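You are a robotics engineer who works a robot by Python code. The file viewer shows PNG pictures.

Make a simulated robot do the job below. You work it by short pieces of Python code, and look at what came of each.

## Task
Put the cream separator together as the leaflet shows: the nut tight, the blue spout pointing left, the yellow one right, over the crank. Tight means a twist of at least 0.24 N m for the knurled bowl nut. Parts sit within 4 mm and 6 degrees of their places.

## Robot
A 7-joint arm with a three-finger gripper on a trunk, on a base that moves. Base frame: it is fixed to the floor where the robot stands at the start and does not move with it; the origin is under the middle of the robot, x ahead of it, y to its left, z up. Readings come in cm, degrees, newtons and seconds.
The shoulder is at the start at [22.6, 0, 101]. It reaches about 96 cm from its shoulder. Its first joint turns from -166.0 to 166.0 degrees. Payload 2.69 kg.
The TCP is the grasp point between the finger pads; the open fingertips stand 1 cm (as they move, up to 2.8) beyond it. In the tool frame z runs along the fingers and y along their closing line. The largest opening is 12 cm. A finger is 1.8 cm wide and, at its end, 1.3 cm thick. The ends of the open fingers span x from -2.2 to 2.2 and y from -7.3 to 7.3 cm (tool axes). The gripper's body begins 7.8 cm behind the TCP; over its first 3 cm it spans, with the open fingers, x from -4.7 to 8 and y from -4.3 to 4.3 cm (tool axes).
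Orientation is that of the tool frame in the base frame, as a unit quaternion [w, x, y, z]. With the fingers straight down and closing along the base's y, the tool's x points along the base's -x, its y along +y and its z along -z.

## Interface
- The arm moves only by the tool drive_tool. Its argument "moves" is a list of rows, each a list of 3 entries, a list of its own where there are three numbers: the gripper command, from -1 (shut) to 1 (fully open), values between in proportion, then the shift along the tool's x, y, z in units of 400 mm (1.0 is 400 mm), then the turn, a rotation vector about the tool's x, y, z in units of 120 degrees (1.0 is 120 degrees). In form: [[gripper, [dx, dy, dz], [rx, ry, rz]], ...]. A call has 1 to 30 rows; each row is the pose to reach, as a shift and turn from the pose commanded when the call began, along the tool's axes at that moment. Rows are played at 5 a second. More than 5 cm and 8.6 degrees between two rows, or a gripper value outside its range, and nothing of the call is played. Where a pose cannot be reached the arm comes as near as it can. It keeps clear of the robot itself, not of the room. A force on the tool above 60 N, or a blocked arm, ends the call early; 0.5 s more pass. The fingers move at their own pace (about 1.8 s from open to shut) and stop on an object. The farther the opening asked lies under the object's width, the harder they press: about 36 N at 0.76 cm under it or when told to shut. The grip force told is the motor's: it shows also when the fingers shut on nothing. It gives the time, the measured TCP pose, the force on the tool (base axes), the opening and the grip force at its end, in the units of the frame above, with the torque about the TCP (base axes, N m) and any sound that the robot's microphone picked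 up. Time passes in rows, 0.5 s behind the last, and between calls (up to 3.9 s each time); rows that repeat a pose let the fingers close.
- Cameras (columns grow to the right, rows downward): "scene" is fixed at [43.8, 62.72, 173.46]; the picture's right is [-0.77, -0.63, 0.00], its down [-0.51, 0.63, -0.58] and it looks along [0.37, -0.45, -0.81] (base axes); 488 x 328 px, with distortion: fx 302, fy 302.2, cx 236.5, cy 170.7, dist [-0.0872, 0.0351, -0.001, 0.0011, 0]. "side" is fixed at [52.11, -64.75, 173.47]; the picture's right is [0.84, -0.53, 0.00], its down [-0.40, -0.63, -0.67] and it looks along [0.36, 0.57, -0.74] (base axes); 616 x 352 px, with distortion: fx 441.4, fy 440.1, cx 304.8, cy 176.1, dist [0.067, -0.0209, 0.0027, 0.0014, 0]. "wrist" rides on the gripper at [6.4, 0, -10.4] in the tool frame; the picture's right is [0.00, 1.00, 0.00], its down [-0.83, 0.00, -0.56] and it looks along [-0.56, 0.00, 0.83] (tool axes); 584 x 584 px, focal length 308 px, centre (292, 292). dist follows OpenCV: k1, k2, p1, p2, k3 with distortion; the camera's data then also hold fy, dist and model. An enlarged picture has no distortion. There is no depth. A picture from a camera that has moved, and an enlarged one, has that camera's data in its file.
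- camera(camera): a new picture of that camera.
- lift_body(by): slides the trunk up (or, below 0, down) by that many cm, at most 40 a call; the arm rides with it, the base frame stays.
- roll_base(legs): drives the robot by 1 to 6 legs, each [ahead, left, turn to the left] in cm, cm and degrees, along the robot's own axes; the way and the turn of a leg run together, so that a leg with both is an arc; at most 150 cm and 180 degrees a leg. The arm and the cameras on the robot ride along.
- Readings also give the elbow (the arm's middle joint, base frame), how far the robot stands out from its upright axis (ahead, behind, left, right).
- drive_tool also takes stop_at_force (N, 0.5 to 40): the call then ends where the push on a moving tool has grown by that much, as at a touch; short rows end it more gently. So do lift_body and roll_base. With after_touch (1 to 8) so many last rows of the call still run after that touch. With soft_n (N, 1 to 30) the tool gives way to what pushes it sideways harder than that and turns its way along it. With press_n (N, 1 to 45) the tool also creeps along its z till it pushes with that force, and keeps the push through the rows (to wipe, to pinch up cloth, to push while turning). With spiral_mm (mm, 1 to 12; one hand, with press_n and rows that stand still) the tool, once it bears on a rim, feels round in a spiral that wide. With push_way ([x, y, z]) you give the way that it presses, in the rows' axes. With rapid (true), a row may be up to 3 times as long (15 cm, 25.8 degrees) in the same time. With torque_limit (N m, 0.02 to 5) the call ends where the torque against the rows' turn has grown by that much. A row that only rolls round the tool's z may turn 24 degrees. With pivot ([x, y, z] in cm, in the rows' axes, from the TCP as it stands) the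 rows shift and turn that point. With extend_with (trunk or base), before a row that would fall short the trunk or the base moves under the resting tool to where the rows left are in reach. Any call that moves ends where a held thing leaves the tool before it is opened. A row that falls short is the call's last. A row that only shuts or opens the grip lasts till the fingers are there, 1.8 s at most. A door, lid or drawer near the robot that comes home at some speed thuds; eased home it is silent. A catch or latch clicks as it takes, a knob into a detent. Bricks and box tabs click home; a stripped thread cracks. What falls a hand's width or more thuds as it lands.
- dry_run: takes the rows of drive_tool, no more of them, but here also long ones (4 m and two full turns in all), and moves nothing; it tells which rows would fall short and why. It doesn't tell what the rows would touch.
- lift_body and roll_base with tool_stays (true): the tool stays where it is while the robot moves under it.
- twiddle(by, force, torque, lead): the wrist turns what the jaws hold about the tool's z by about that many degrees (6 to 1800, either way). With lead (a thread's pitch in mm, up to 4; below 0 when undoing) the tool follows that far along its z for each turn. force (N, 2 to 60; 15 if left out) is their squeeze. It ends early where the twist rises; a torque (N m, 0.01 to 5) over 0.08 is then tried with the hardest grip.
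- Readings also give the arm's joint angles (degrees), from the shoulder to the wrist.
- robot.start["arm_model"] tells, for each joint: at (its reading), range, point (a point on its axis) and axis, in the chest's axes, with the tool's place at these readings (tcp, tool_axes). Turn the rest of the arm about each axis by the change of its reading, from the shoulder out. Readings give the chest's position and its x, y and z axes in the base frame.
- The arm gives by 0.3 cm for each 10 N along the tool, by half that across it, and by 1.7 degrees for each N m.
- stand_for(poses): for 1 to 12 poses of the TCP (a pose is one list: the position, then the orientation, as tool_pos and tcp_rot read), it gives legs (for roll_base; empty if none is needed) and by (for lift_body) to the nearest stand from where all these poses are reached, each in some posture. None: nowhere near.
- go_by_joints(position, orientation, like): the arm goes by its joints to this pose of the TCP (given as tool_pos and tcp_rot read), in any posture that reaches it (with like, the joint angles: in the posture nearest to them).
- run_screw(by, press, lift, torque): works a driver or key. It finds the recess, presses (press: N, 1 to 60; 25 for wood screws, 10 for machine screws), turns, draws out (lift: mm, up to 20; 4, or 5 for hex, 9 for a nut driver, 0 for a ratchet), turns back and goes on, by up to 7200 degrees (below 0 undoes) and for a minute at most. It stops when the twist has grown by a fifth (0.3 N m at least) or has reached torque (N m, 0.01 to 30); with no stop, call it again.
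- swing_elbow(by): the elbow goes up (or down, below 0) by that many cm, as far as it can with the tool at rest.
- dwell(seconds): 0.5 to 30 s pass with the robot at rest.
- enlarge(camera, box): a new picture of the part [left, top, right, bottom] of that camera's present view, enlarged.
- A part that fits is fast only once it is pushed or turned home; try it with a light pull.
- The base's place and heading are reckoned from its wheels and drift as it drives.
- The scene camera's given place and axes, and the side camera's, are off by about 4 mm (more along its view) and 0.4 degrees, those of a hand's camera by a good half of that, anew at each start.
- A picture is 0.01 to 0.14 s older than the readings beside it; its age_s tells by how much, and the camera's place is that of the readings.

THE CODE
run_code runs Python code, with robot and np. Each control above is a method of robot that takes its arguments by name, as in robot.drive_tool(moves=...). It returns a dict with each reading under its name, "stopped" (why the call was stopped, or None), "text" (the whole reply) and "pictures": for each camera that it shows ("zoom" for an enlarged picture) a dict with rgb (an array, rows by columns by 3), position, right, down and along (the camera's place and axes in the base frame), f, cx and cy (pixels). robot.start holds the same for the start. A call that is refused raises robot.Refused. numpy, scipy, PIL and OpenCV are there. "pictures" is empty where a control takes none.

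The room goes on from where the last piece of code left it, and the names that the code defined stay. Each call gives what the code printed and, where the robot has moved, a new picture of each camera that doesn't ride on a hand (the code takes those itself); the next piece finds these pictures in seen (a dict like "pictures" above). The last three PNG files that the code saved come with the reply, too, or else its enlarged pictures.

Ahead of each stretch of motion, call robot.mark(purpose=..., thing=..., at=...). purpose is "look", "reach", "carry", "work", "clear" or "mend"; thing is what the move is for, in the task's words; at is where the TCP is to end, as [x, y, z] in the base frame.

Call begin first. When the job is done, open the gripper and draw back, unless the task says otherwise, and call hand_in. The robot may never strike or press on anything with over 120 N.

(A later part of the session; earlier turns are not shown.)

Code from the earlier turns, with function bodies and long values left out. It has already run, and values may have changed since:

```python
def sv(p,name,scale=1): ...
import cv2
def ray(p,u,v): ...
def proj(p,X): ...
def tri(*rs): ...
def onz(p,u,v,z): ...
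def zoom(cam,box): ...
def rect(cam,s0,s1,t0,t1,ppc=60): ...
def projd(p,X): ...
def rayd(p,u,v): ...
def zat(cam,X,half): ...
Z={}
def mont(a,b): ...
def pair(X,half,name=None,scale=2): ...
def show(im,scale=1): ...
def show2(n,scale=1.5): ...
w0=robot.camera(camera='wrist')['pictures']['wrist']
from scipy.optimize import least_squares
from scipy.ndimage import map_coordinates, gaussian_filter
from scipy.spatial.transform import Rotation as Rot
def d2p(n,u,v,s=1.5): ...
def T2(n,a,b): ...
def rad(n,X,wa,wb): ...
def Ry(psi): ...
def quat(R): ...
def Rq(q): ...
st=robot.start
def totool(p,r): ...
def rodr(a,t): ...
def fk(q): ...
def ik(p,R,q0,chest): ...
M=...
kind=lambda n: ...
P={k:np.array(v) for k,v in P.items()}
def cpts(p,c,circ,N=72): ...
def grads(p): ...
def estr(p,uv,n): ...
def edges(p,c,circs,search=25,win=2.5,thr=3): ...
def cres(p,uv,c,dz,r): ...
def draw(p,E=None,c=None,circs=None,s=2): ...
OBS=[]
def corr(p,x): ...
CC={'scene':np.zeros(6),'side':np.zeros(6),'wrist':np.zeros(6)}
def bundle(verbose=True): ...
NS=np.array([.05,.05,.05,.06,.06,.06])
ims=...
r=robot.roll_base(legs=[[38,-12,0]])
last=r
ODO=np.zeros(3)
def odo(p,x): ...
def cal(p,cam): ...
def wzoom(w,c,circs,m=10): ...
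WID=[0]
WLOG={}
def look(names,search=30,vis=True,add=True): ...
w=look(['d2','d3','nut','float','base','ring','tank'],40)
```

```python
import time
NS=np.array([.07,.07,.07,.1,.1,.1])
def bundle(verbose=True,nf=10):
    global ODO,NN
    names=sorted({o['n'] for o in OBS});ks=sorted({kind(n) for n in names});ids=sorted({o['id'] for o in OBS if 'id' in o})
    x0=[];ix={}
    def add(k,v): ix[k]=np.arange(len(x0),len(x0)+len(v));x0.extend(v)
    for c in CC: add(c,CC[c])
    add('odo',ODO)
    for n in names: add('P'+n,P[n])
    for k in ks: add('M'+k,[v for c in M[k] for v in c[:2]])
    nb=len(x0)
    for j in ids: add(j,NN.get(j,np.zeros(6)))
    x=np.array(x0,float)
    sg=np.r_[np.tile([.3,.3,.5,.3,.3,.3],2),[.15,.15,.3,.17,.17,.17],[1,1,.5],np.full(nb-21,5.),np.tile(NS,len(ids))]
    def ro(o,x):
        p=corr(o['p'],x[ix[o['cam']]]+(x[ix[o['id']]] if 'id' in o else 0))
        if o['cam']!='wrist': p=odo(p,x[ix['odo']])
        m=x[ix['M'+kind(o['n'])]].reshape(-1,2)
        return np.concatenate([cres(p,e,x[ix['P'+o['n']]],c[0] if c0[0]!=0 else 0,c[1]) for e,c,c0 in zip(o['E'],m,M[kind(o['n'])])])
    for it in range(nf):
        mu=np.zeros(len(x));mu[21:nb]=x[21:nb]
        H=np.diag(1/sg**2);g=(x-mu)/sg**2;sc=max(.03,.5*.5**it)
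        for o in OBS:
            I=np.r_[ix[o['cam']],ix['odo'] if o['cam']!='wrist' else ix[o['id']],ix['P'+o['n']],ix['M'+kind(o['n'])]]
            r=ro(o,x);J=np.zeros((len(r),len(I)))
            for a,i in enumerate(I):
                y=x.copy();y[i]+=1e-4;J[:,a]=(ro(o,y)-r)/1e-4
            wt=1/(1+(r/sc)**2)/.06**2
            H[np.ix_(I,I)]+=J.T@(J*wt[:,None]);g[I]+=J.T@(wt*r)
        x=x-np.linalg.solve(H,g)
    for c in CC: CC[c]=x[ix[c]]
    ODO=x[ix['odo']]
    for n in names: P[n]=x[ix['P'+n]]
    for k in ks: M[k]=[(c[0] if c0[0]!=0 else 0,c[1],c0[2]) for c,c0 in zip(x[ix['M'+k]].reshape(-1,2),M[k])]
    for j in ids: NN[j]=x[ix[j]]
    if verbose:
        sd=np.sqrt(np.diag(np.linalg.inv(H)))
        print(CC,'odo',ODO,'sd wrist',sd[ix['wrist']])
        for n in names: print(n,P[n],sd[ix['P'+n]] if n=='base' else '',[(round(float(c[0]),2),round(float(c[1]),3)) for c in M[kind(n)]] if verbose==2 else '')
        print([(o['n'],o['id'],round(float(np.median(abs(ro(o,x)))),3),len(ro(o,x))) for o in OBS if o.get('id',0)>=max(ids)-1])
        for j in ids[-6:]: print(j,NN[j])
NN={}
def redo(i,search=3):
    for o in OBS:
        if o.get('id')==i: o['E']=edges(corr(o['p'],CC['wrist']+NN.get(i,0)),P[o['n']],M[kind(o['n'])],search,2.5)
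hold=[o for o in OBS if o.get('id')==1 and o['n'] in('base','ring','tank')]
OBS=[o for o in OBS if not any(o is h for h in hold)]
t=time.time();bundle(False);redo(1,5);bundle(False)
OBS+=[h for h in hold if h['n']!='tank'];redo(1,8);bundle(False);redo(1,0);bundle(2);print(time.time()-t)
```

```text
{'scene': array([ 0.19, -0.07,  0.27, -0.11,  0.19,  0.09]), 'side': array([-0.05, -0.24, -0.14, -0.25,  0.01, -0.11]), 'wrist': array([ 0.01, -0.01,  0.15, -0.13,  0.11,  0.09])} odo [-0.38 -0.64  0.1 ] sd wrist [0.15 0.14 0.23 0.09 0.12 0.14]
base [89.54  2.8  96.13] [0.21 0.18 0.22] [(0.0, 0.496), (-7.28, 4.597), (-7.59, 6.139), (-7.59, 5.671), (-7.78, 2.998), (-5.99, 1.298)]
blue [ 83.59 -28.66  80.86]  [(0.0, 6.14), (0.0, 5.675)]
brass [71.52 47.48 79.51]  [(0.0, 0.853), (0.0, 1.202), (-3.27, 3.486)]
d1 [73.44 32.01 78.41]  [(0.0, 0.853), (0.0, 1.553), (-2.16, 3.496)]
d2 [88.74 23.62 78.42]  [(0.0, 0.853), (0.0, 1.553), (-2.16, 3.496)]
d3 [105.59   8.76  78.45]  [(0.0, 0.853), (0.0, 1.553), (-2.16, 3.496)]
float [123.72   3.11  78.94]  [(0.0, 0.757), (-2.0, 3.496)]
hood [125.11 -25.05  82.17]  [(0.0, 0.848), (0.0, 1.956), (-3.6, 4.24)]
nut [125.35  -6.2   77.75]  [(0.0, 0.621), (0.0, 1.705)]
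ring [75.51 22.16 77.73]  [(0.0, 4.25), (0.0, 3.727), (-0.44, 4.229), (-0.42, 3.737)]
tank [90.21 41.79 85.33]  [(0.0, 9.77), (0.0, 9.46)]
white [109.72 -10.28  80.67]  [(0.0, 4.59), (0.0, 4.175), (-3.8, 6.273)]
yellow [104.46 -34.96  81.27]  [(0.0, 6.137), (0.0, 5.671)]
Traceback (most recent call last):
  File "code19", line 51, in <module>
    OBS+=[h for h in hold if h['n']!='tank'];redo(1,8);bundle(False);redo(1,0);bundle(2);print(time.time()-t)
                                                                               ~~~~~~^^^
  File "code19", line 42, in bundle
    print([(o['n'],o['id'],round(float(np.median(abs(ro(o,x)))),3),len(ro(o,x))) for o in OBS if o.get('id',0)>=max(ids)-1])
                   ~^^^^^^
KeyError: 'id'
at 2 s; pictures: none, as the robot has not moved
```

```python
cmd={'p':np.array([88.6,19.55,100.0]),'R':Ry(0),'psi':0.,'o':12.}
LOG=[]
def plan(wps,v=20.,acc=40.,blend=5.,w=40.):
    k=v/w
    pts=[np.r_[cmd['p'],cmd['psi']*k]]+[np.r_[np.array(q[:3],float),q[3]*k] for q in wps]
    d=[pts[0]]
    for i in range(1,len(pts)-1):
        a,b,c=pts[i-1:i+2];la=np.linalg.norm(b-a);lc=np.linalg.norm(c-b)
        bl=blend[i-1] if np.ndim(blend) else blend
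        A=b+(a-b)/la*min(bl,la*(.5 if i>1 else .8));Cc=b+(c-b)/lc*min(bl,lc*(.5 if i<len(pts)-2 else .8))
        d+=[(1-t)**2*A+2*t*(1-t)*b+t*t*Cc for t in np.linspace(0,1,12)]
    d=np.array(d+[pts[-1]]);dd=np.diff(d,axis=0)
    s=np.r_[0,np.cumsum(np.maximum(np.linalg.norm(dd[:,:3],axis=1),abs(dd[:,3])))];L=s[-1]
    vm=min(v,np.sqrt(L*acc));ta=vm/acc;T=L/vm+ta;n=max(1,int(np.ceil(T/.2)));t=np.arange(1,n+1)*T/n
    ss=np.where(t<ta,.5*acc*t*t,np.where(t>T-ta,L-.5*acc*(T-t)**2,vm*(t-ta/2)))
    out=np.c_[[np.interp(ss,s,d[:,j]) for j in range(4)]].T;out[:,3]/=k
    return [list(q) for q in out]
TILT=np.eye(3)
def rows(poses):
    out=[]
    for q in poses:
        R=(q[5] if len(q)>5 else TILT)@Ry(q[3])
        out.append([float(np.clip(q[4]/6-1,-1,1)),(cmd['R'].T@(np.array(q[:3],float)-cmd['p'])/40).tolist(),(np.degrees(Rot.from_matrix(cmd['R'].T@R).as_rotvec())/120).tolist()])
    return out
def wo(poses,o): return [list(q[:4])+[o] for q in poses]
def psiof(R): return float(np.degrees(np.arctan2(-R[0,1],R[1,1])))
def rep(r):
    R=Rq(r['tcp_rot'])
    print('t',r['time'],'pos',r['tool_pos'],'err',np.array(r['tool_pos'])-cmd['p'],'rot err',np.degrees(Rot.from_matrix(R@cmd['R'].T).as_rotvec()),'F',r['wrist_force'],'T',r['ft_torque'],'open',r['opening'],r['finger_force'],'q',np.round(r['joint angles']).astype(int),'chest',r['chest position'])
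    ex=[l for l in r['text'].split('\n') if l.split(':')[0] not in st]
    if ex or r['stopped']: print('  >>',r['stopped'],ex)
def play(poses,**kw):
    global last
    r=robot.drive_tool(moves=rows(poses),**kw);last=r;q=poses[-1]
    if r['stopped'] or 'press_n' in kw or 'soft_n' in kw:
        R=Rq(r['tcp_rot']);cmd.update(p=np.array(r['tool_pos']),o=q[4])
        if abs(q[3]-cmd['psi'])>.01: cmd.update(psi=psiof(R),R=TILT@Ry(psiof(R)))
    else: cmd.update(p=np.array(q[:3],float),R=(q[5] if len(q)>5 else TILT)@Ry(q[3]),psi=q[3],o=q[4])
    LOG.append((dict(cmd),{k:v for k,v in r.items() if k!='pictures'}));rep(r);return r
def dry(poses): print(robot.dry_run(moves=rows(poses))['text'])
def mark(pu,th,at): robot.mark(purpose=pu,thing=th,at=[round(float(x),2) for x in at[:3]])
ps=wo(plan([[77.5,21.9,92,7],[75.5,22.15,84,7]]),10.)
print(len(ps));d=robot.dry_run(moves=rows(ps))['text'];print(d)
if 'every row is in reach' in d:
    mark('reach','rubber ring',[75.5,22.15,79.3]);r=play(ps);print(r['pictures'].keys())
    w=look(['ring','d1','d2'],25);show(w,1.5)
```

```text
8
every row is in reach
t 4.2 pos [75.27, 22.29, 83.9] err [-0.23  0.14 -0.1 ] rot err [-0.01  0.23  0.11] F [0.3, -0.3, 0.1] T [0.02, 0.02, -0.02] open 10.0 0.0 q [ -1  99 -84 127 -79  90 -59] chest [49.25, -11.99, 100.95]
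  >> None ["joints allow a turn about the tool's z of: [240.0, -110.0]"]
dict_keys([])
at 4 s; pictures: scene, side, v020.png, v021.png
```

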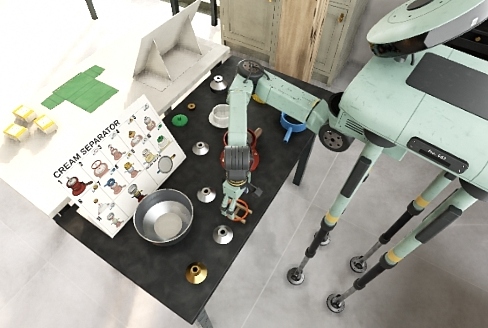

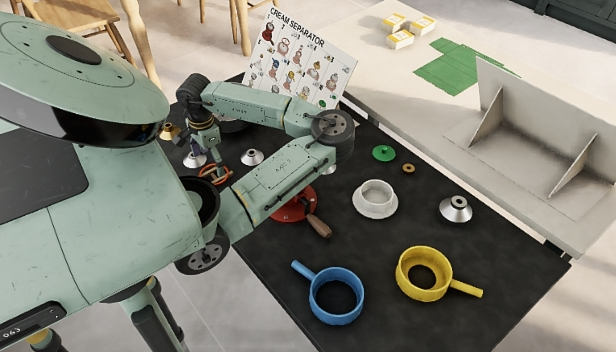

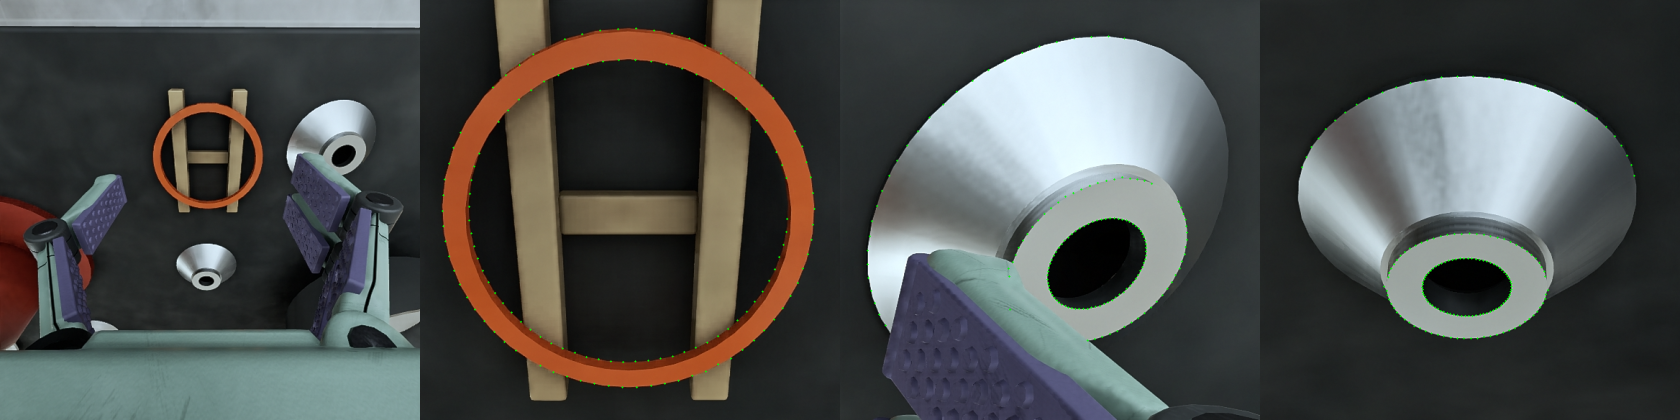

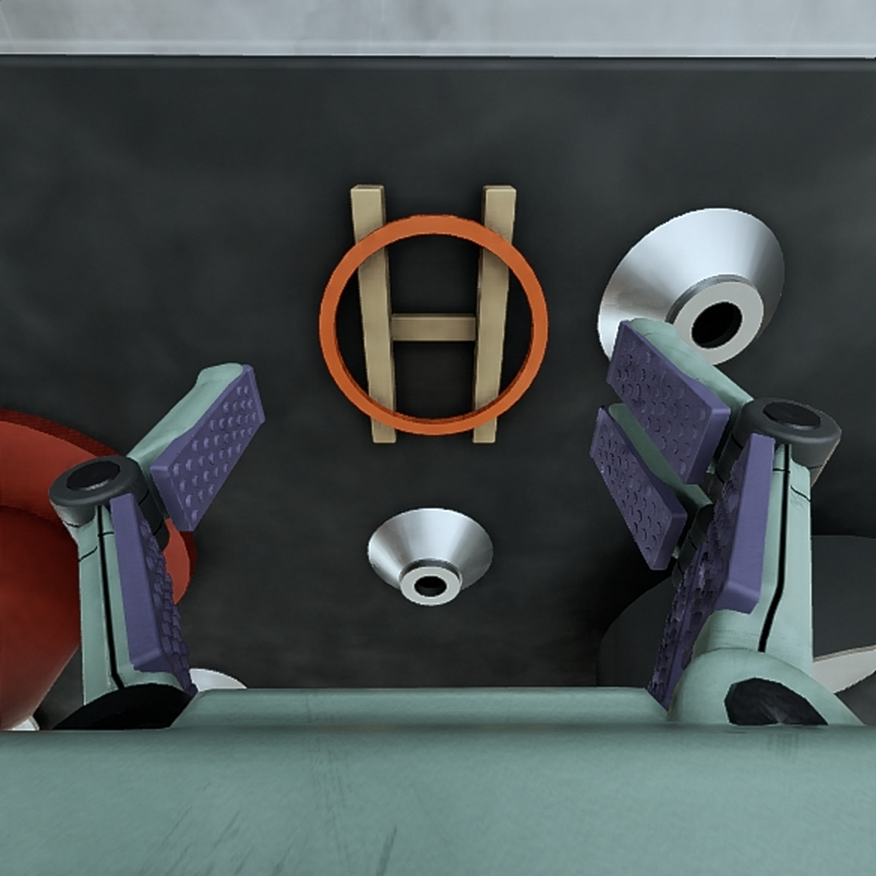

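```python
bundle(False);redo(2,0);bundle()
print({k:v for k,v in totool(w,last).items() if k in('position','right','down','along')})
za=zoom('wrist',[110,225,210,325]);zb=zoom('wrist',[375,205,485,315])
show(np.hstack([za['rgb'],zb['rgb']]),1.4)
Z['g']=pair(cmd['p']+[0,0,-1],6.5);show2('g')
```

```text
{'scene': array([ 0.18, -0.06,  0.26, -0.11,  0.19,  0.09]), 'side': array([-0.04, -0.23, -0.15, -0.25,  0.01, -0.11]), 'wrist': array([ 0.01, -0.01,  0.17, -0.16,  0.12,  0.07])} odo [-0.37 -0.65  0.09] sd wrist [0.15 0.14 0.23 0.08 0.11 0.14]
base [89.55  2.77 96.11] [0.2  0.16 0.21] 
blue [ 83.59 -28.7   80.84]  
brass [71.54 47.47 79.48]  
d1 [73.45 31.99 78.39]  
d2 [88.76 23.6  78.39]  
d3 [105.61   8.73  78.42]  
float [123.75   3.08  78.91]  
hood [125.13 -25.08  82.15]  
nut [125.37  -6.23  77.73]  
ring [75.52 22.14 77.71]  
tank [90.23 41.78 85.31]  
white [109.74 -10.31  80.64]  
yellow [104.47 -35.    81.25]  
[('d2', 1, 0.004, 139), ('d3', 1, 0.004, 170), ('nut', 1, 0.005, 107), ('float', 1, 0.007, 135), ('base', 1, 0.005, 157), ('ring', 1, 0.007, 54), ('ring', 2, 0.005, 135), ('d1', 2, 0.004, 150), ('d2', 2, 0.003, 172)]
1 [-0.01 -0.01  0.01 -0.01  0.02  0.06]
2 [ 0.02  0.01 -0.   -0.04  0.02 -0.03]
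{'position': array([  6.52,  -0.16, -10.41]), 'right': array([ 0.,  1., -0.]), 'down': array([-0.83,  0.  , -0.56]), 'along': array([-0.56,  0.  ,  0.83])}
at 4 s; pictures: v022.png, v023.png
```

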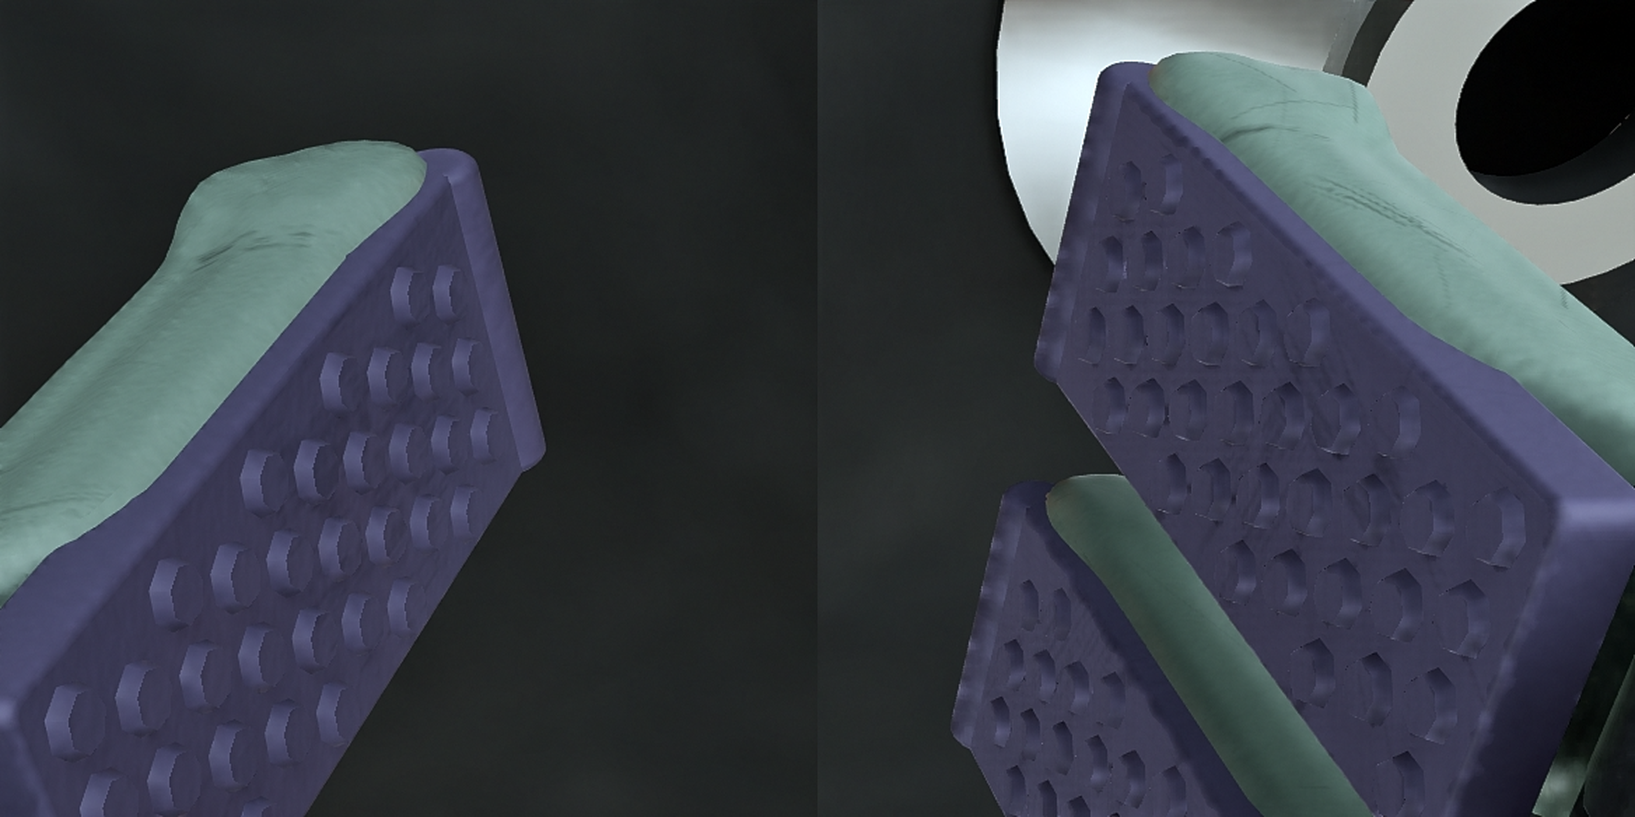

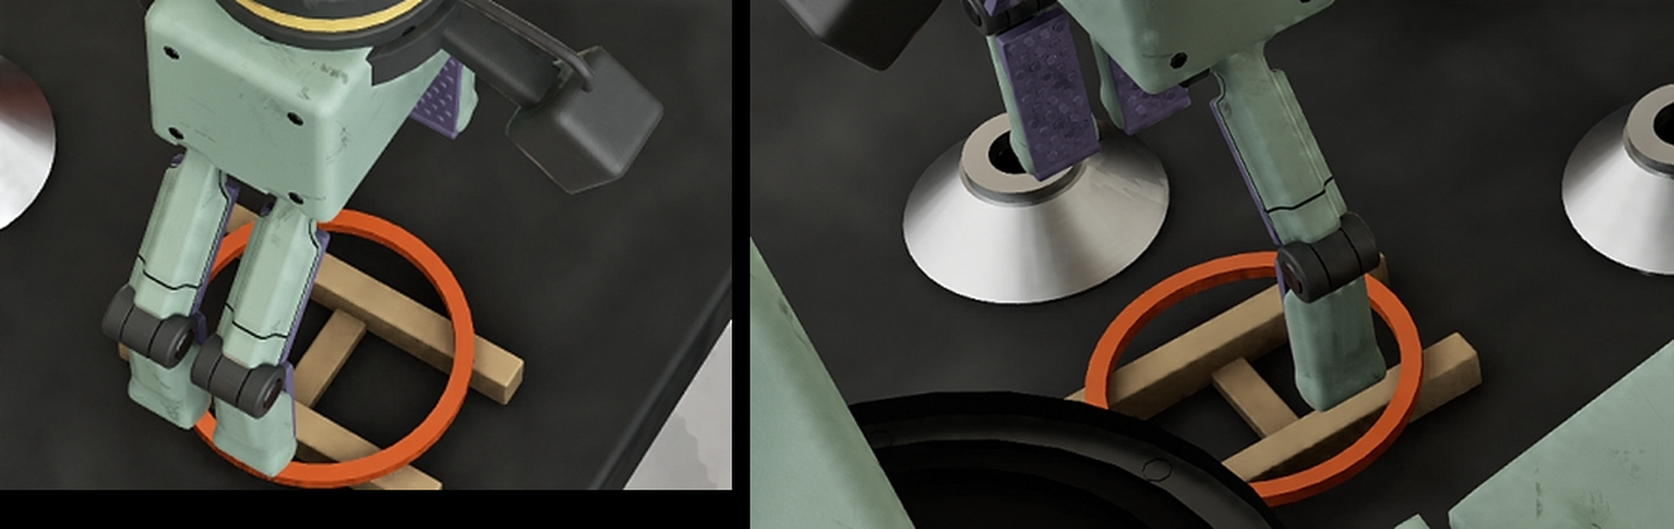

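```python
def mountavg():
    L=[totool(w0,st)]+[totool(a,b) for a,b in WLOG.values()]
    t=np.mean([l['position'] for l in L],0);R=Rot.from_matrix([np.c_[l['right'],l['down'],l['along']] for l in L]).mean().as_matrix();return t,R
MT,MR=mountavg();print(MT,np.round(MR,4).tolist())
def toolpose(w):
    R=Rot.from_matrix(np.c_[w['right'],w['down'],w['along']]).as_matrix()@MR.T;return w['position']-R@MT,R
tp,tR=toolpose(w);print(tp,tp-cmd['p'],np.degrees(Rot.from_matrix(tR@cmd['R'].T).as_rotvec()))
def wz(u,v):
    u=(u+.5)/1.4-.5;v=(v+.5)/1.4-.5
    return ray(cal(za,'wrist'),u,v) if u<584 else ray(cal(zb,'wrist'),u-584,v)
def fr(n,u,v):
    p,a,b=d2p(n,u,v);return ray(cal(p,'scene' if u<740 else 'side'),a,b)
for lab,a,b in [('f1 near',(1100,68),(1040,179)),('f1 far',(1036,368),(1099,151)),('f2 near',(1003,490),(1133,134)),('f2 far',(952,738),(1190,107)),('thumb near',(474,158),(455,138))]:
    X,e=tri(wz(*a),fr('g',*b));print(lab,X,tR.T@(X-tp),round(e[0],3))
for lab,a,y in [('th near',(474,158),-5),('th far',(545,457),-5),('f1 near',(1100,68),5),('f2 far',(952,738),5)]:
    o,d=wz(*a);o=tR.T@(o-tp);d=tR.T@d;print(lab,o+d*(y-o[1])/d[1])
def padpt(w,u,v,x=None,y=None):
    tp,tR=toolpose(w);o,d=ray(cal(w,'wrist'),u,v);o=tR.T@(o-tp);d=tR.T@d
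    return o+d*((x-o[0])/d[0] if x is not None else (y-o[1])/d[1])
print(padpt(w0,204/1.5,378/1.5,y=-6),padpt(w0,220/1.5,434/1.5,y=-6),padpt(w0,673/1.5,332/1.5,y=6),padpt(w0,631/1.5,471/1.5,y=6))
print(padpt(w,252/1.5,365/1.5,y=-5),padpt(w,265/1.5,420/1.5,y=-5),padpt(w,620/1.5,321/1.5,y=5),padpt(w,590/1.5,456/1.5,y=5))
```

```text
[  6.38  -0.12 -10.45] [[0.005, -0.8309, -0.5565], [1.0, 0.0044, 0.0024], [0.0004, -0.5565, 0.8309]]
[75.13 22.25 83.86] [-0.37  0.1  -0.14] [0.13 0.24 0.04]
f1 near [72.51 26.67 82.44] [2.05 4.7  1.44] 0.025
f1 far [74.24 26.93 82.35] [0.31 4.74 1.53] 0.034
f2 near [75.18 27.1  82.22] [-0.65  4.8   1.65] 0.035
f2 far [76.86 27.26 82.29] [-2.34  4.75  1.57] 0.061
thumb near [74.98 17.02 82.52] [ 0.79 -5.18  1.33] 0.011
th near [ 0.98 -5.    0.95]
th far [-0.73 -5.    0.94]
f1 near [1.81 5.   2.19]
f2 far [-2.78  5.    2.08]
[ 0.96 -6.    0.3 ] [-0.7  -6.    0.24] [1.92 6.   1.1 ] [-2.62  6.    1.1 ]
[ 1.01 -5.    0.98] [-0.7  -5.    0.97] [1.83 5.   2.16] [-2.74  5.    2.06]
at 4 s; pictures: none, as the robot has not moved
```

```python
MT=MT+[.13,.22,0]
def tipz(o): return 0.7+np.sqrt(5.5**2-(o/2-1.93)**2)-3.7
def sync(w=None,pr=True,rot=True):
    if w is None: w=robot.camera(camera='wrist')['pictures']['wrist']
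    p,R=toolpose(w)
    if pr: print('  actual',p,'d',p-cmd['p'],np.degrees(Rot.from_matrix(R@cmd['R'].T).as_rotvec()))
    cmd['p']=p
    if rot: cmd['R']=R
    return w
sync(w)
g=[P['ring'][0],P['ring'][1],79.22,7]
ps=wo(plan([g],v=10,acc=25),9.4)+[g+[8.15]]*3
mark('reach','rubber ring',g);play(ps);w=sync(rot=False);show(w,1.5)
Z['g']=pair(cmd['p']+[0,0,-1],6.5);show2('g')
```

```text
actual [75.29 22.05 83.86] d [-0.21 -0.1  -0.14] [0.13 0.24 0.04]
t 6.8 pos [75.72, 22.3, 79.37] err [0.2  0.16 0.15] rot err [-0.33 -0.25  0.11] F [0.9, 0.1, 0.3] T [-0.02, -0.06, -0.03] open 8.47 14.0 q [ -1  96 -90 128 -85  87 -59] chest [49.25, -11.99, 100.95]
  >> None ['mean force: [0.11, -0.24, 0.47]', "joints allow a turn about the tool's z of: [230.0, -110.0]"]
  actual [75.7  22.1  79.28] d [ 0.17 -0.04  0.06] [-0.29 -0.02  0.08]
at 7 s; pictures: scene, side, v024.png, v025.png
```

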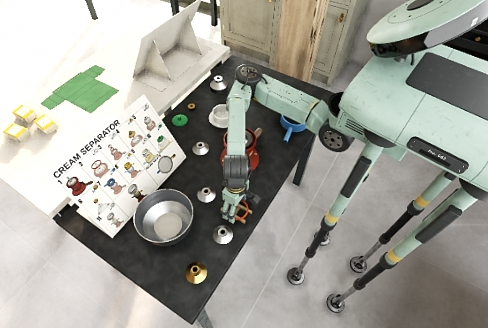

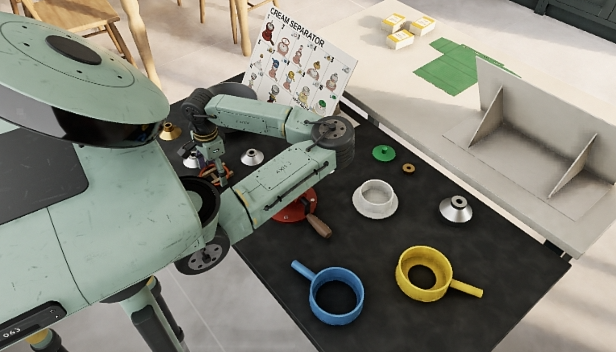

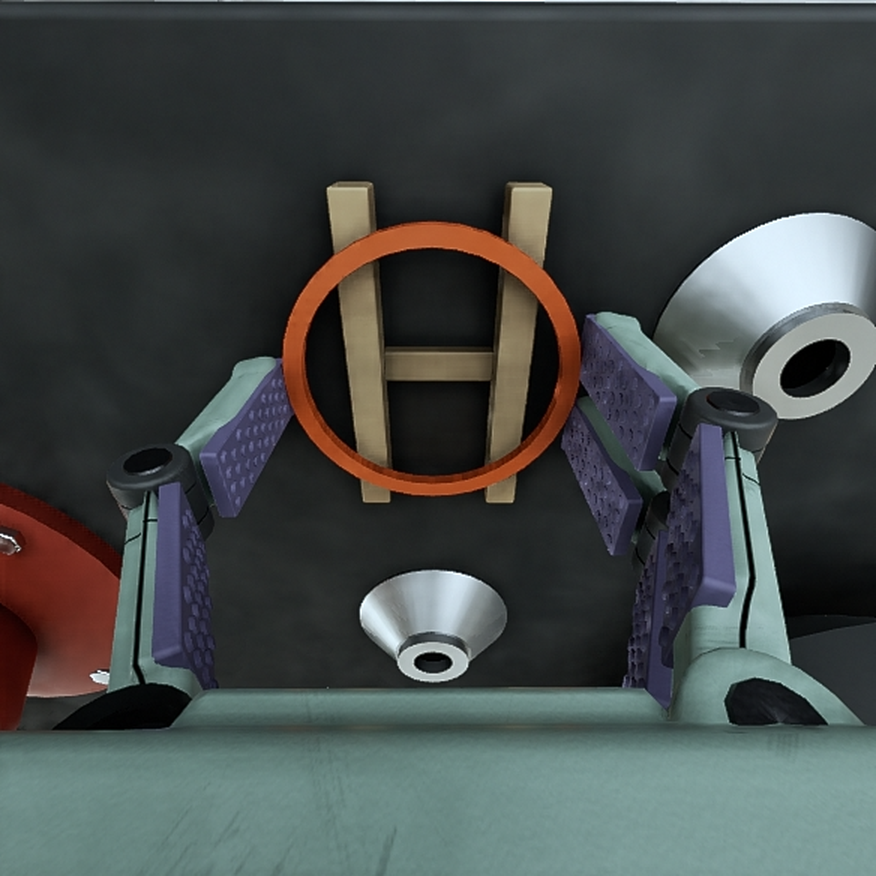

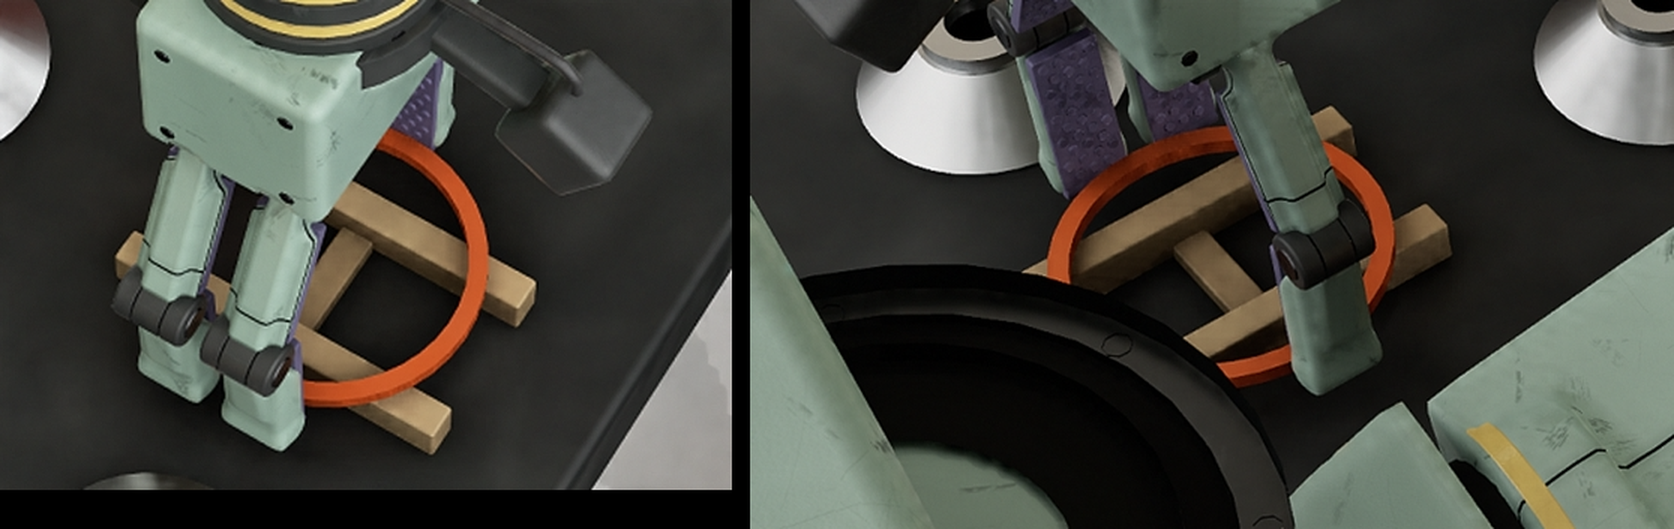

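```python
def inpart(p,x):
    R=Rot.from_rotvec(np.radians([x[3],x[4],0])).as_matrix();q=dict(p);q['position']=R.T@(p['position']-x[:3])
    for k in('right','down','along'): q[k]=R.T@p[k]
    return q
def fitpart(ps,c0,circs,sg=(1,1,.3,2,2),search=20,vis=None):
    x0=np.r_[c0,0,0][:5].astype(float);x=x0.copy();O=np.zeros(3)
    for p in ps: grads(p)
    for se,wn in((search,5),(0,4),(0,2.5)):
        EE=[edges(inpart(p,x),O,circs,se,wn) for p in ps]
        rr=lambda x:np.concatenate([cres(inpart(p,x),e,O,c[0],c[1]) for p,E in zip(ps,EE) for e,c in zip(E,circs)])
        for sc in((.3,.03) if se else (.02,)):
            def f(x):
                r=rr(x);return np.r_[np.sign(r)*np.sqrt(np.log1p((r/sc)**2))*sc/.04,(x-x0)/sg]
            x=least_squares(f,x).x
    r=rr(x)
    if vis is not None:
        for p,E in zip(ps,EE):
            im=draw(p,E,s=1);vis.append(cv2.resize(im,(int(im.shape[1]*500/im.shape[0]),500),interpolation=cv2.INTER_AREA))
    return x,(round(float(np.median(abs(r))),3),len(r))
def held(n,zt,circs=None,vis=None,sg=(1,1,.3,2,2),off=(0,0),search=25):
    w=robot.camera(camera='wrist')['pictures']['wrist'];tp,tR=toolpose(w);c=tp+tR@[off[0],off[1],zt];circs=circs or M[kind(n)]
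    x,q=fitpart([cal(wzoom(w,c,circs),'wrist')],c,circs,sg,search,vis);print(' held',n,x,'in tool',tR.T@(x[:3]-tp),q);return x
def seat(c,circs,vis=None,sg=(1,1,.15,.2,.2),search=20):
    w=robot.camera(camera='wrist')['pictures']['wrist']
    x,q=fitpart([cal(wzoom(w,c,circs),'wrist')],c,circs,sg,search,vis);print(' seen',x,'d',x[:3]-c,q);return x
held('ring',1.57)
B=P['base'][:2].copy()
p=cmd['p']
ps=wo(plan([[p[0],p[1],84,7],[80,16,100.5,7],[*B,101,7],[*B,92.3,7]],blend=[3,6,3]),8.15)
d=robot.dry_run(moves=rows(ps))['text'];print(len(ps),d)
if 'every row is in reach' in d:
    mark('carry','rubber ring',[*B,90.9]);play(ps);w=sync(rot=False)
    V=[];xr=held('ring',1.57,vis=V);xb=seat(P['base'],M['base'],V);show(np.hstack(V));show(w,1.5)
```

```text
held ring [75.46 22.05 77.61 -0.06  0.02] in tool [ 0.24 -0.01  1.67] (0.004, 134)
14 every row is in reach
t 10.0 pos [89.53, 2.88, 92.51] err [-0.02  0.11  0.21] rot err [-0.33 -0.25  0.11] F [-0.3, -0.2, 0.1] T [0.0, -0.02, 0.01] open 8.47 13.3 q [ 42 104 -70 130 -66  96 -96] chest [49.26, -12.0, 100.96]
  >> None ["joints allow a turn about the tool's z of: [270.0, -80.0]"]
  actual [89.76  2.65 92.57] d [ 0.21 -0.13  0.27] [-0.29 -0.04 -0.01]
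 held ring [89.53  2.6  90.9  -0.06  0.12] in tool [ 0.24 -0.02  1.67] (0.004, 119)
 seen [89.57  2.81 96.2  -0.17  0.13] d [0.01 0.03 0.09] (0.005, 271)
at 10 s; pictures: scene, side, v026.png, v027.png
```

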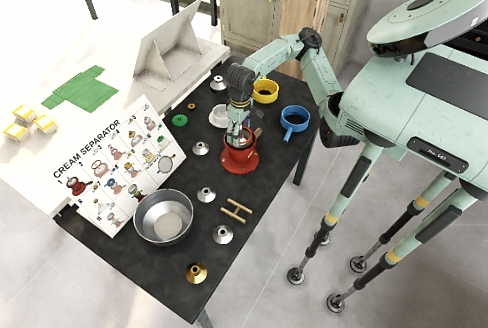

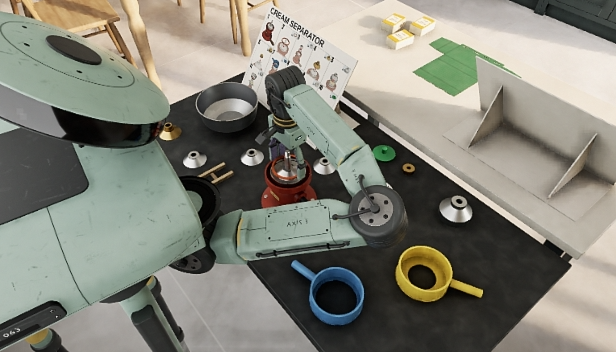

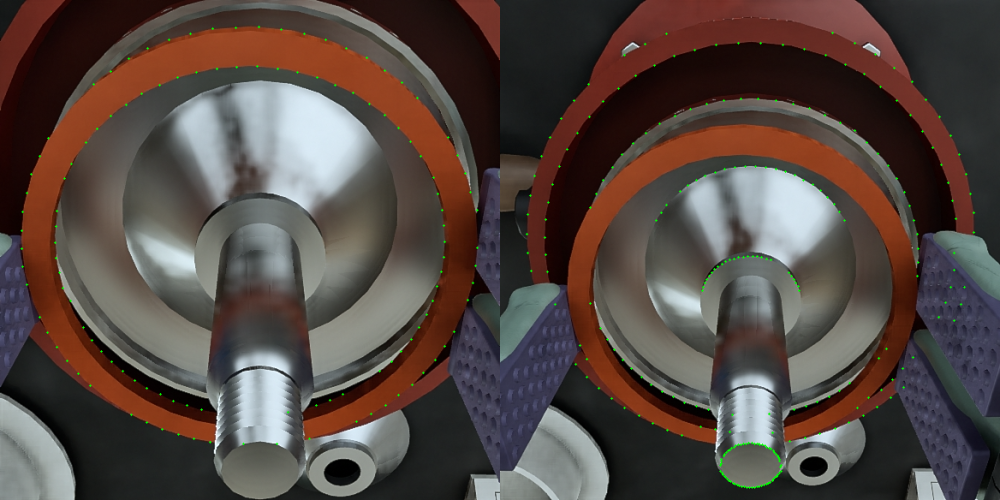

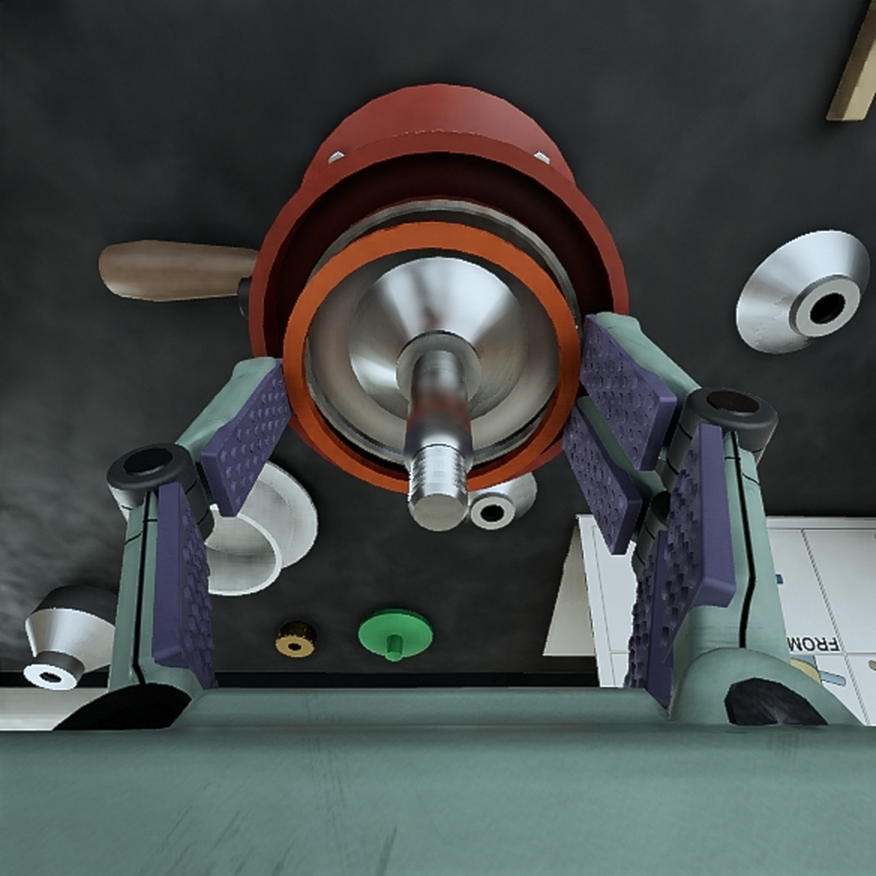

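```python
look(['base','d2','nut','float'],15,vis=False);bundle(False);redo(WID[0],0);bundle()
B=P['base'][:2].copy()
g=[cmd['p'][0]+.02,cmd['p'][1]+.19,90.75,7]
ps=wo(plan([[g[0],g[1],91.6,7],g],v=1.6,acc=8,blend=.3),8.15)
mark('carry','rubber ring',g);play(ps,stop_at_force=3);w=sync(rot=False)
V=[];xr=held('ring',1.67,vis=V);xb=seat(P['base'],M['base'],V);show(np.hstack(V))
```

```text
{'scene': array([ 0.19, -0.08,  0.28, -0.11,  0.18,  0.09]), 'side': array([-0.06, -0.25, -0.12, -0.24,  0.01, -0.11]), 'wrist': array([ 0.01, -0.01,  0.17, -0.19,  0.16,  0.08])} odo [-0.38 -0.63  0.08] sd wrist [0.14 0.14 0.23 0.07 0.09 0.12]
base [89.54  2.8  96.15] [0.19 0.15 0.2 ] 
blue [ 83.58 -28.66  80.88]  
brass [71.54 47.47 79.54]  
d1 [73.45 32.   78.44]  
d2 [88.75 23.62 78.45]  
d3 [105.59   8.75  78.48]  
float [123.72   3.1   78.97]  
hood [125.1  -25.05  82.2 ]  
nut [125.34  -6.21  77.78]  
ring [75.52 22.15 77.76]  
tank [90.23 41.78 85.36]  
white [109.72 -10.28  80.69]  
yellow [104.45 -34.95  81.29]  
[('ring', 2, 0.005, 135), ('d1', 2, 0.003, 150), ('d2', 2, 0.003, 172), ('base', 3, 0.006, 260), ('d2', 3, 0.003, 169), ('nut', 3, 0.004, 108), ('float', 3, 0.004, 138)]
1 [-0.01  0.01 -0.02  0.01 -0.01  0.07]
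2 [ 0.02  0.03 -0.03 -0.04  0.02 -0.02]
3 [-0.01 -0.04  0.06 -0.03  0.05 -0.02]
t 12.1 pos [89.55, 3.13, 90.95] err [0. 0. 0.] rot err [ 0.01 -0.11 -0.  ] F [-0.2, 0.2, 0.9] T [0.01, 0.01, -0.01] open 8.47 13.0 q [ 42 103 -72 131 -68  95 -95] chest [49.25, -11.99, 100.96]
  >> stopped in row 7: the force on the tool changed by as much as was asked; the commanded pose now lies on the row's line, as far along as the tool got ["joints allow a turn about the tool's z of: [270.0, -80.0]", "stopped in row 7: the force on the tool changed by as much as was asked; the commanded pose now lies on the row's line, as far along as the tool got"]
  actual [89.63  2.87 91.01] d [ 0.08 -0.26  0.06] [ 0.05 -0.14 -0.02]
 held ring [89.4   2.84 89.36  0.26 -0.16] in tool [ 0.24 -0.    1.65] (0.005, 113)
 seen [89.5   2.72 96.15 -0.1   0.04] d [-0.04 -0.08  0.  ] (0.005, 289)
at 12 s; pictures: scene, side, v028.png
```

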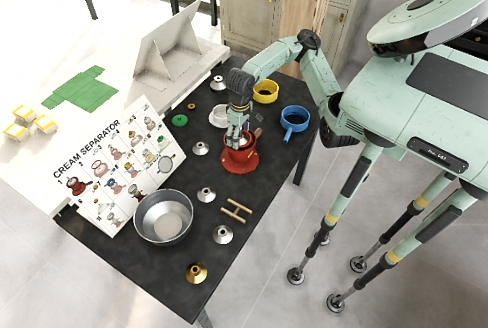

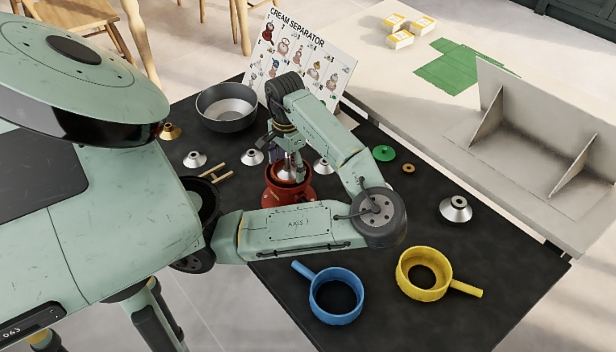

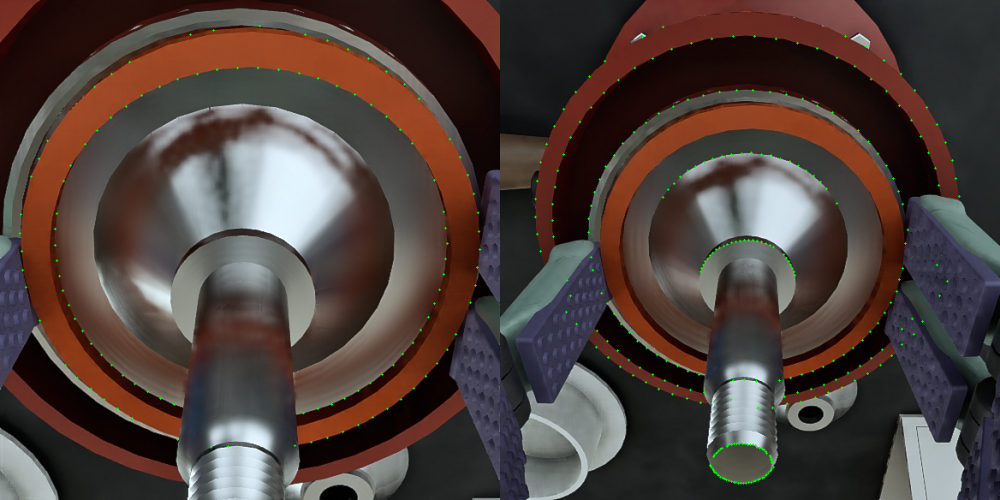

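```python
def plan(wps,v=20.,acc=40.,blend=5.,w=40.,tail=0.,vt=3.,start=None):
    k=v/w;s0=start if start is not None else [*cmd['p'],cmd['psi']]
    pts=[np.r_[np.array(q[:3],float),q[3]*k] for q in [s0]+list(wps)]
    d=[pts[0]]
    for i in range(1,len(pts)-1):
        a,b,c=pts[i-1:i+2];la=np.linalg.norm(b-a);lc=np.linalg.norm(c-b)
        bl=blend[i-1] if np.ndim(blend) else blend
        A=b+(a-b)/la*min(bl,la*(.5 if i>1 else .8));Cc=b+(c-b)/lc*min(bl,lc*(.5 if i<len(pts)-2 else .8))
        d+=[(1-t)**2*A+2*t*(1-t)*b+t*t*Cc for t in np.linspace(0,1,12)]
    d=np.array(d+[pts[-1]]);dd=np.diff(d,axis=0)
    s=np.r_[0,np.cumsum(np.maximum(np.linalg.norm(dd[:,:3],axis=1),abs(dd[:,3])))];L=s[-1]
    u=np.linspace(0,L,2001);m=(u[1:]+u[:-1])/2
    vv=np.minimum(v,np.sqrt(2*acc*np.minimum(m,L-m)))
    if tail: vv=np.minimum(vv,np.sqrt(vt**2+2*acc*.7*np.maximum(L-tail-m,0)))
    tt=np.r_[0,np.cumsum(np.diff(u)/vv)];n=max(1,int(np.ceil(tt[-1]/.2)));ss=np.interp(np.arange(1,n+1)*tt[-1]/n,tt,u)
    out=np.c_[[np.interp(ss,s,d[:,j]) for j in range(4)]].T;out[:,3]/=k
    return [list(q) for q in out]
def go(ps,**kw):
    assert len(ps)<=30,len(ps)
    d=robot.dry_run(moves=rows(ps))['text']
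    assert 'every row is in reach' in d,d
    return play(ps,**kw)
p=cmd['p']+[.09,-.1,0]
mark('clear','rubber ring',p+[0,0,2])
go([[*p,7,8.15]]+[[*p,7,9.3]]*2+wo(plan([[p[0],p[1],p[2]+2,7]],start=[*p,7]),9.3))
V=[];xb=seat(P['base'],M['base']);xr=seat(np.r_[B,88.8],M['ring'],V,sg=(1,1,.5,3,3));show(V[0],1.6)
```

```text
t 13.8 pos [89.61, 3.11, 92.94] err [-0.11  0.34 -0.07] rot err [ 0.01 -0.11  0.11] F [-1.5, -0.8, 0.4] T [-0.01, 0.01, 0.02] open 9.31 0.0 q [ 42 104 -69 129 -66  97 -95] chest [49.26, -11.99, 100.96]
  >> None ["joints allow a turn about the tool's z of: [270.0, -80.0]"]
 seen [89.58  2.77 95.95 -0.05  0.1 ] d [ 0.03 -0.03 -0.2 ] (0.005, 303)
 seen [89.56  2.82 88.58 -0.15 -0.03] d [ 0.01  0.02 -0.22] (0.007, 122)
at 14 s; pictures: scene, side, v029.png
```

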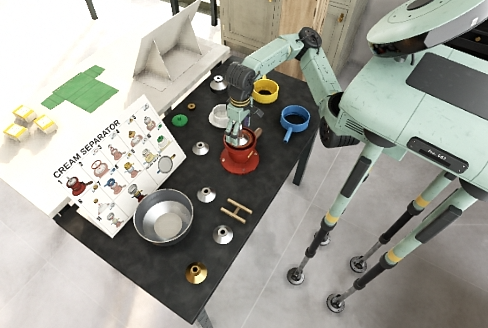

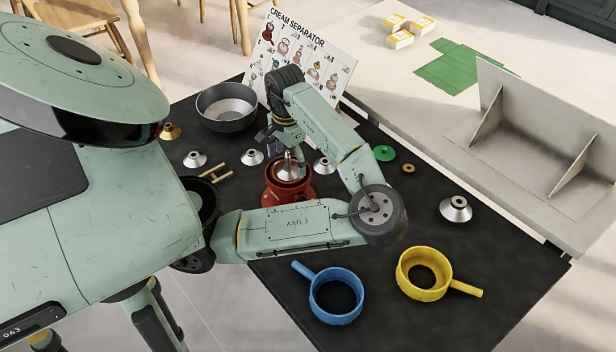

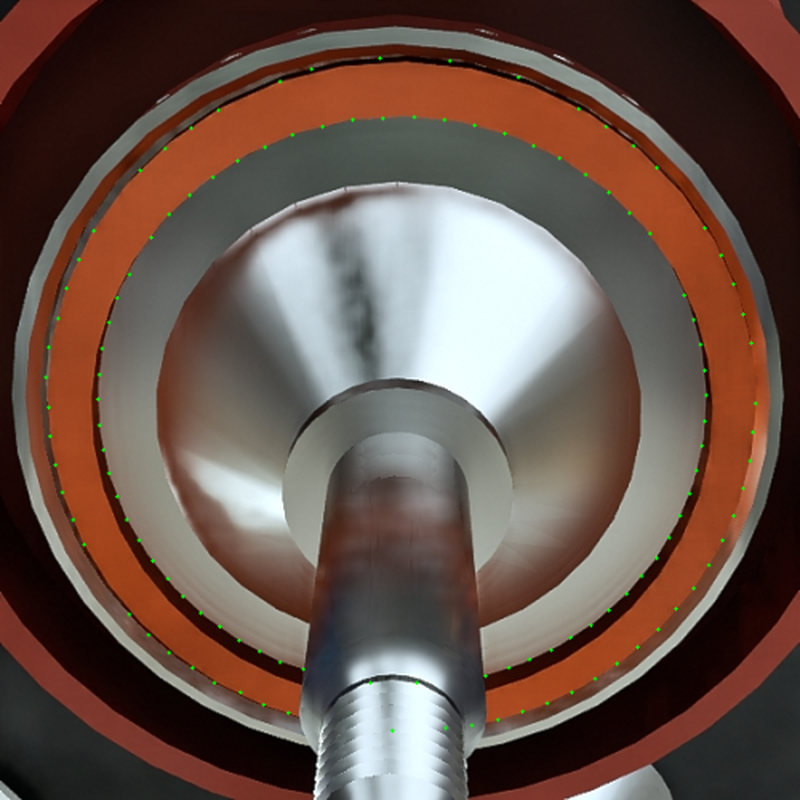

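```python
def obsc(o): return corr(o['p'],CC['wrist']+NN[o['id']]) if o['cam']=='wrist' else cal(o['p'],o['cam'])
def profile(n,rr,zz,mode='near',obs=None,c=None):
    S=np.zeros((len(zz),len(rr)));t=np.linspace(0,2*np.pi,90,endpoint=False);e=np.c_[np.cos(t),np.sin(t),0*t];c=P[n] if c is None else c
    for p in (obs or [obsc(o) for o in OBS if o['n']==n]):
        v=p['position']-c;v[2]=0;s=e@v/np.linalg.norm(v);k=s>.05 if mode=='near' else (s<-.05 if mode=='far' else s>-2)
        for i,z in enumerate(zz):
            X=c+[0,0,z]+rr[:,None,None]*e[k][None];uv=proj(p,X);tg=proj(p,X+.01*np.c_[-e[k,1],e[k,0],0*e[k,0]])-uv
            nn=np.stack([tg[...,1],-tg[...,0]],-1);nn/=np.linalg.norm(nn,axis=-1)[...,None]
            S[i]+=np.sqrt(np.minimum(estr(p,uv,nn),30)).mean(1)
    from scipy.ndimage import maximum_filter
    I=np.argwhere(S==maximum_filter(S,7));I=sorted(I,key=lambda a:-S[tuple(a)])[:9]
    print(n,mode,[(round(float(zz[a]),2),round(float(rr[b]),2),round(float(S[a,b]),1)) for a,b in I]);return S
profile('d2',np.arange(1.3,2.1,.01),np.arange(-.8,.2,.01));profile('d1',np.arange(1.3,2.1,.01),np.arange(-.8,.2,.01))
profile('d1',np.arange(.7,1.3,.01),np.arange(-.8,.2,.01),'far')
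profile('d2',np.arange(3.2,3.8,.01),np.arange(-2.6,-1.8,.01))
profile('brass',np.arange(1.,2.1,.01),np.arange(-2,.2,.02))
profile('hood',np.arange(1.6,2.4,.01),np.arange(-2,.2,.02));profile('hood',np.arange(4,4.5,.01),np.arange(-6.5,-3,.02))
profile('base',np.arange(.4,1,.01),np.arange(-2.6,.2,.02))
o=[o for o in OBS if o['n']=='d2' and o.get('id')==3][0];o2=[o for o in OBS if o['n']=='d1' and o.get('id')==2][0];show(np.hstack([o['p']['rgb'],o2['p']['rgb']]),1.4)
```

```text
d2 near [(-0.02, 1.54, 22.2), (-0.39, 1.55, 21.5), (-0.41, 1.69, 21.0), (-0.6, 1.51, 15.3), (-0.25, 1.72, 15.1), (-0.62, 1.45, 14.8), (-0.03, 1.74, 13.0), (-0.24, 1.51, 12.7), (-0.47, 1.31, 9.6)]
d1 near [(-0.04, 1.53, 12.4), (-0.39, 1.55, 11.7), (-0.4, 1.69, 11.0), (-0.21, 1.74, 9.2), (0.18, 1.76, 8.8), (-0.29, 1.47, 8.7), (-0.08, 1.73, 8.5), (-0.63, 1.32, 8.2), (-0.31, 2.02, 2.4)]
d1 far [(-0.04, 0.87, 16.4), (-0.03, 0.86, 16.4), (-0.03, 0.87, 16.4), (-0.02, 0.85, 16.4), (-0.02, 0.86, 16.4), (-0.02, 0.87, 16.4), (-0.01, 0.85, 16.4), (-0.01, 0.86, 16.4), (-0.01, 0.87, 16.4)]
d2 near [(-2.15, 3.49, 27.3), (-2.6, 3.76, 3.4), (-1.85, 3.2, 3.0), (-2.07, 3.2, 2.9), (-1.99, 3.21, 2.8)]
brass near [(-0.06, 1.18, 10.4), (-1.5, 1.69, 9.6), (-1.14, 1.52, 8.4), (-1.34, 1.72, 8.4), (-0.98, 1.67, 8.0), (-1.5, 1.55, 7.7), (-1.7, 1.49, 7.6), (-1.08, 1.2, 7.3), (-0.84, 1.85, 6.9)]
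hood near [(-0.06, 1.93, 11.0), (-0.06, 1.94, 11.0), (-0.04, 1.94, 11.0), (-0.04, 1.95, 11.0), (-0.02, 1.94, 11.0), (-0.02, 1.95, 11.0), (-0.02, 1.96, 11.0), (0.0, 1.94, 11.0), (0.0, 1.95, 11.0)]
hood near [(-3.66, 4.22, 10.9), (-5.98, 4.23, 5.2), (-5.02, 4.29, 2.3), (-5.38, 4.28, 2.3), (-5.2, 4.27, 2.3), (-4.68, 4.28, 2.2), (-4.44, 4.27, 2.2), (-4.22, 4.27, 2.1), (-4.1, 4.3, 2.1)]
base near [(-1.38, 0.6, 14.2), (-1.54, 0.58, 14.2), (-1.74, 0.42, 14.1), (-2.12, 0.43, 13.0), (0.06, 0.53, 12.8), (-1.68, 0.82, 11.9), (-0.18, 0.6, 10.6), (-2.06, 0.82, 10.2), (-0.34, 0.61, 9.4)]
at 14 s; pictures: v030.png
```

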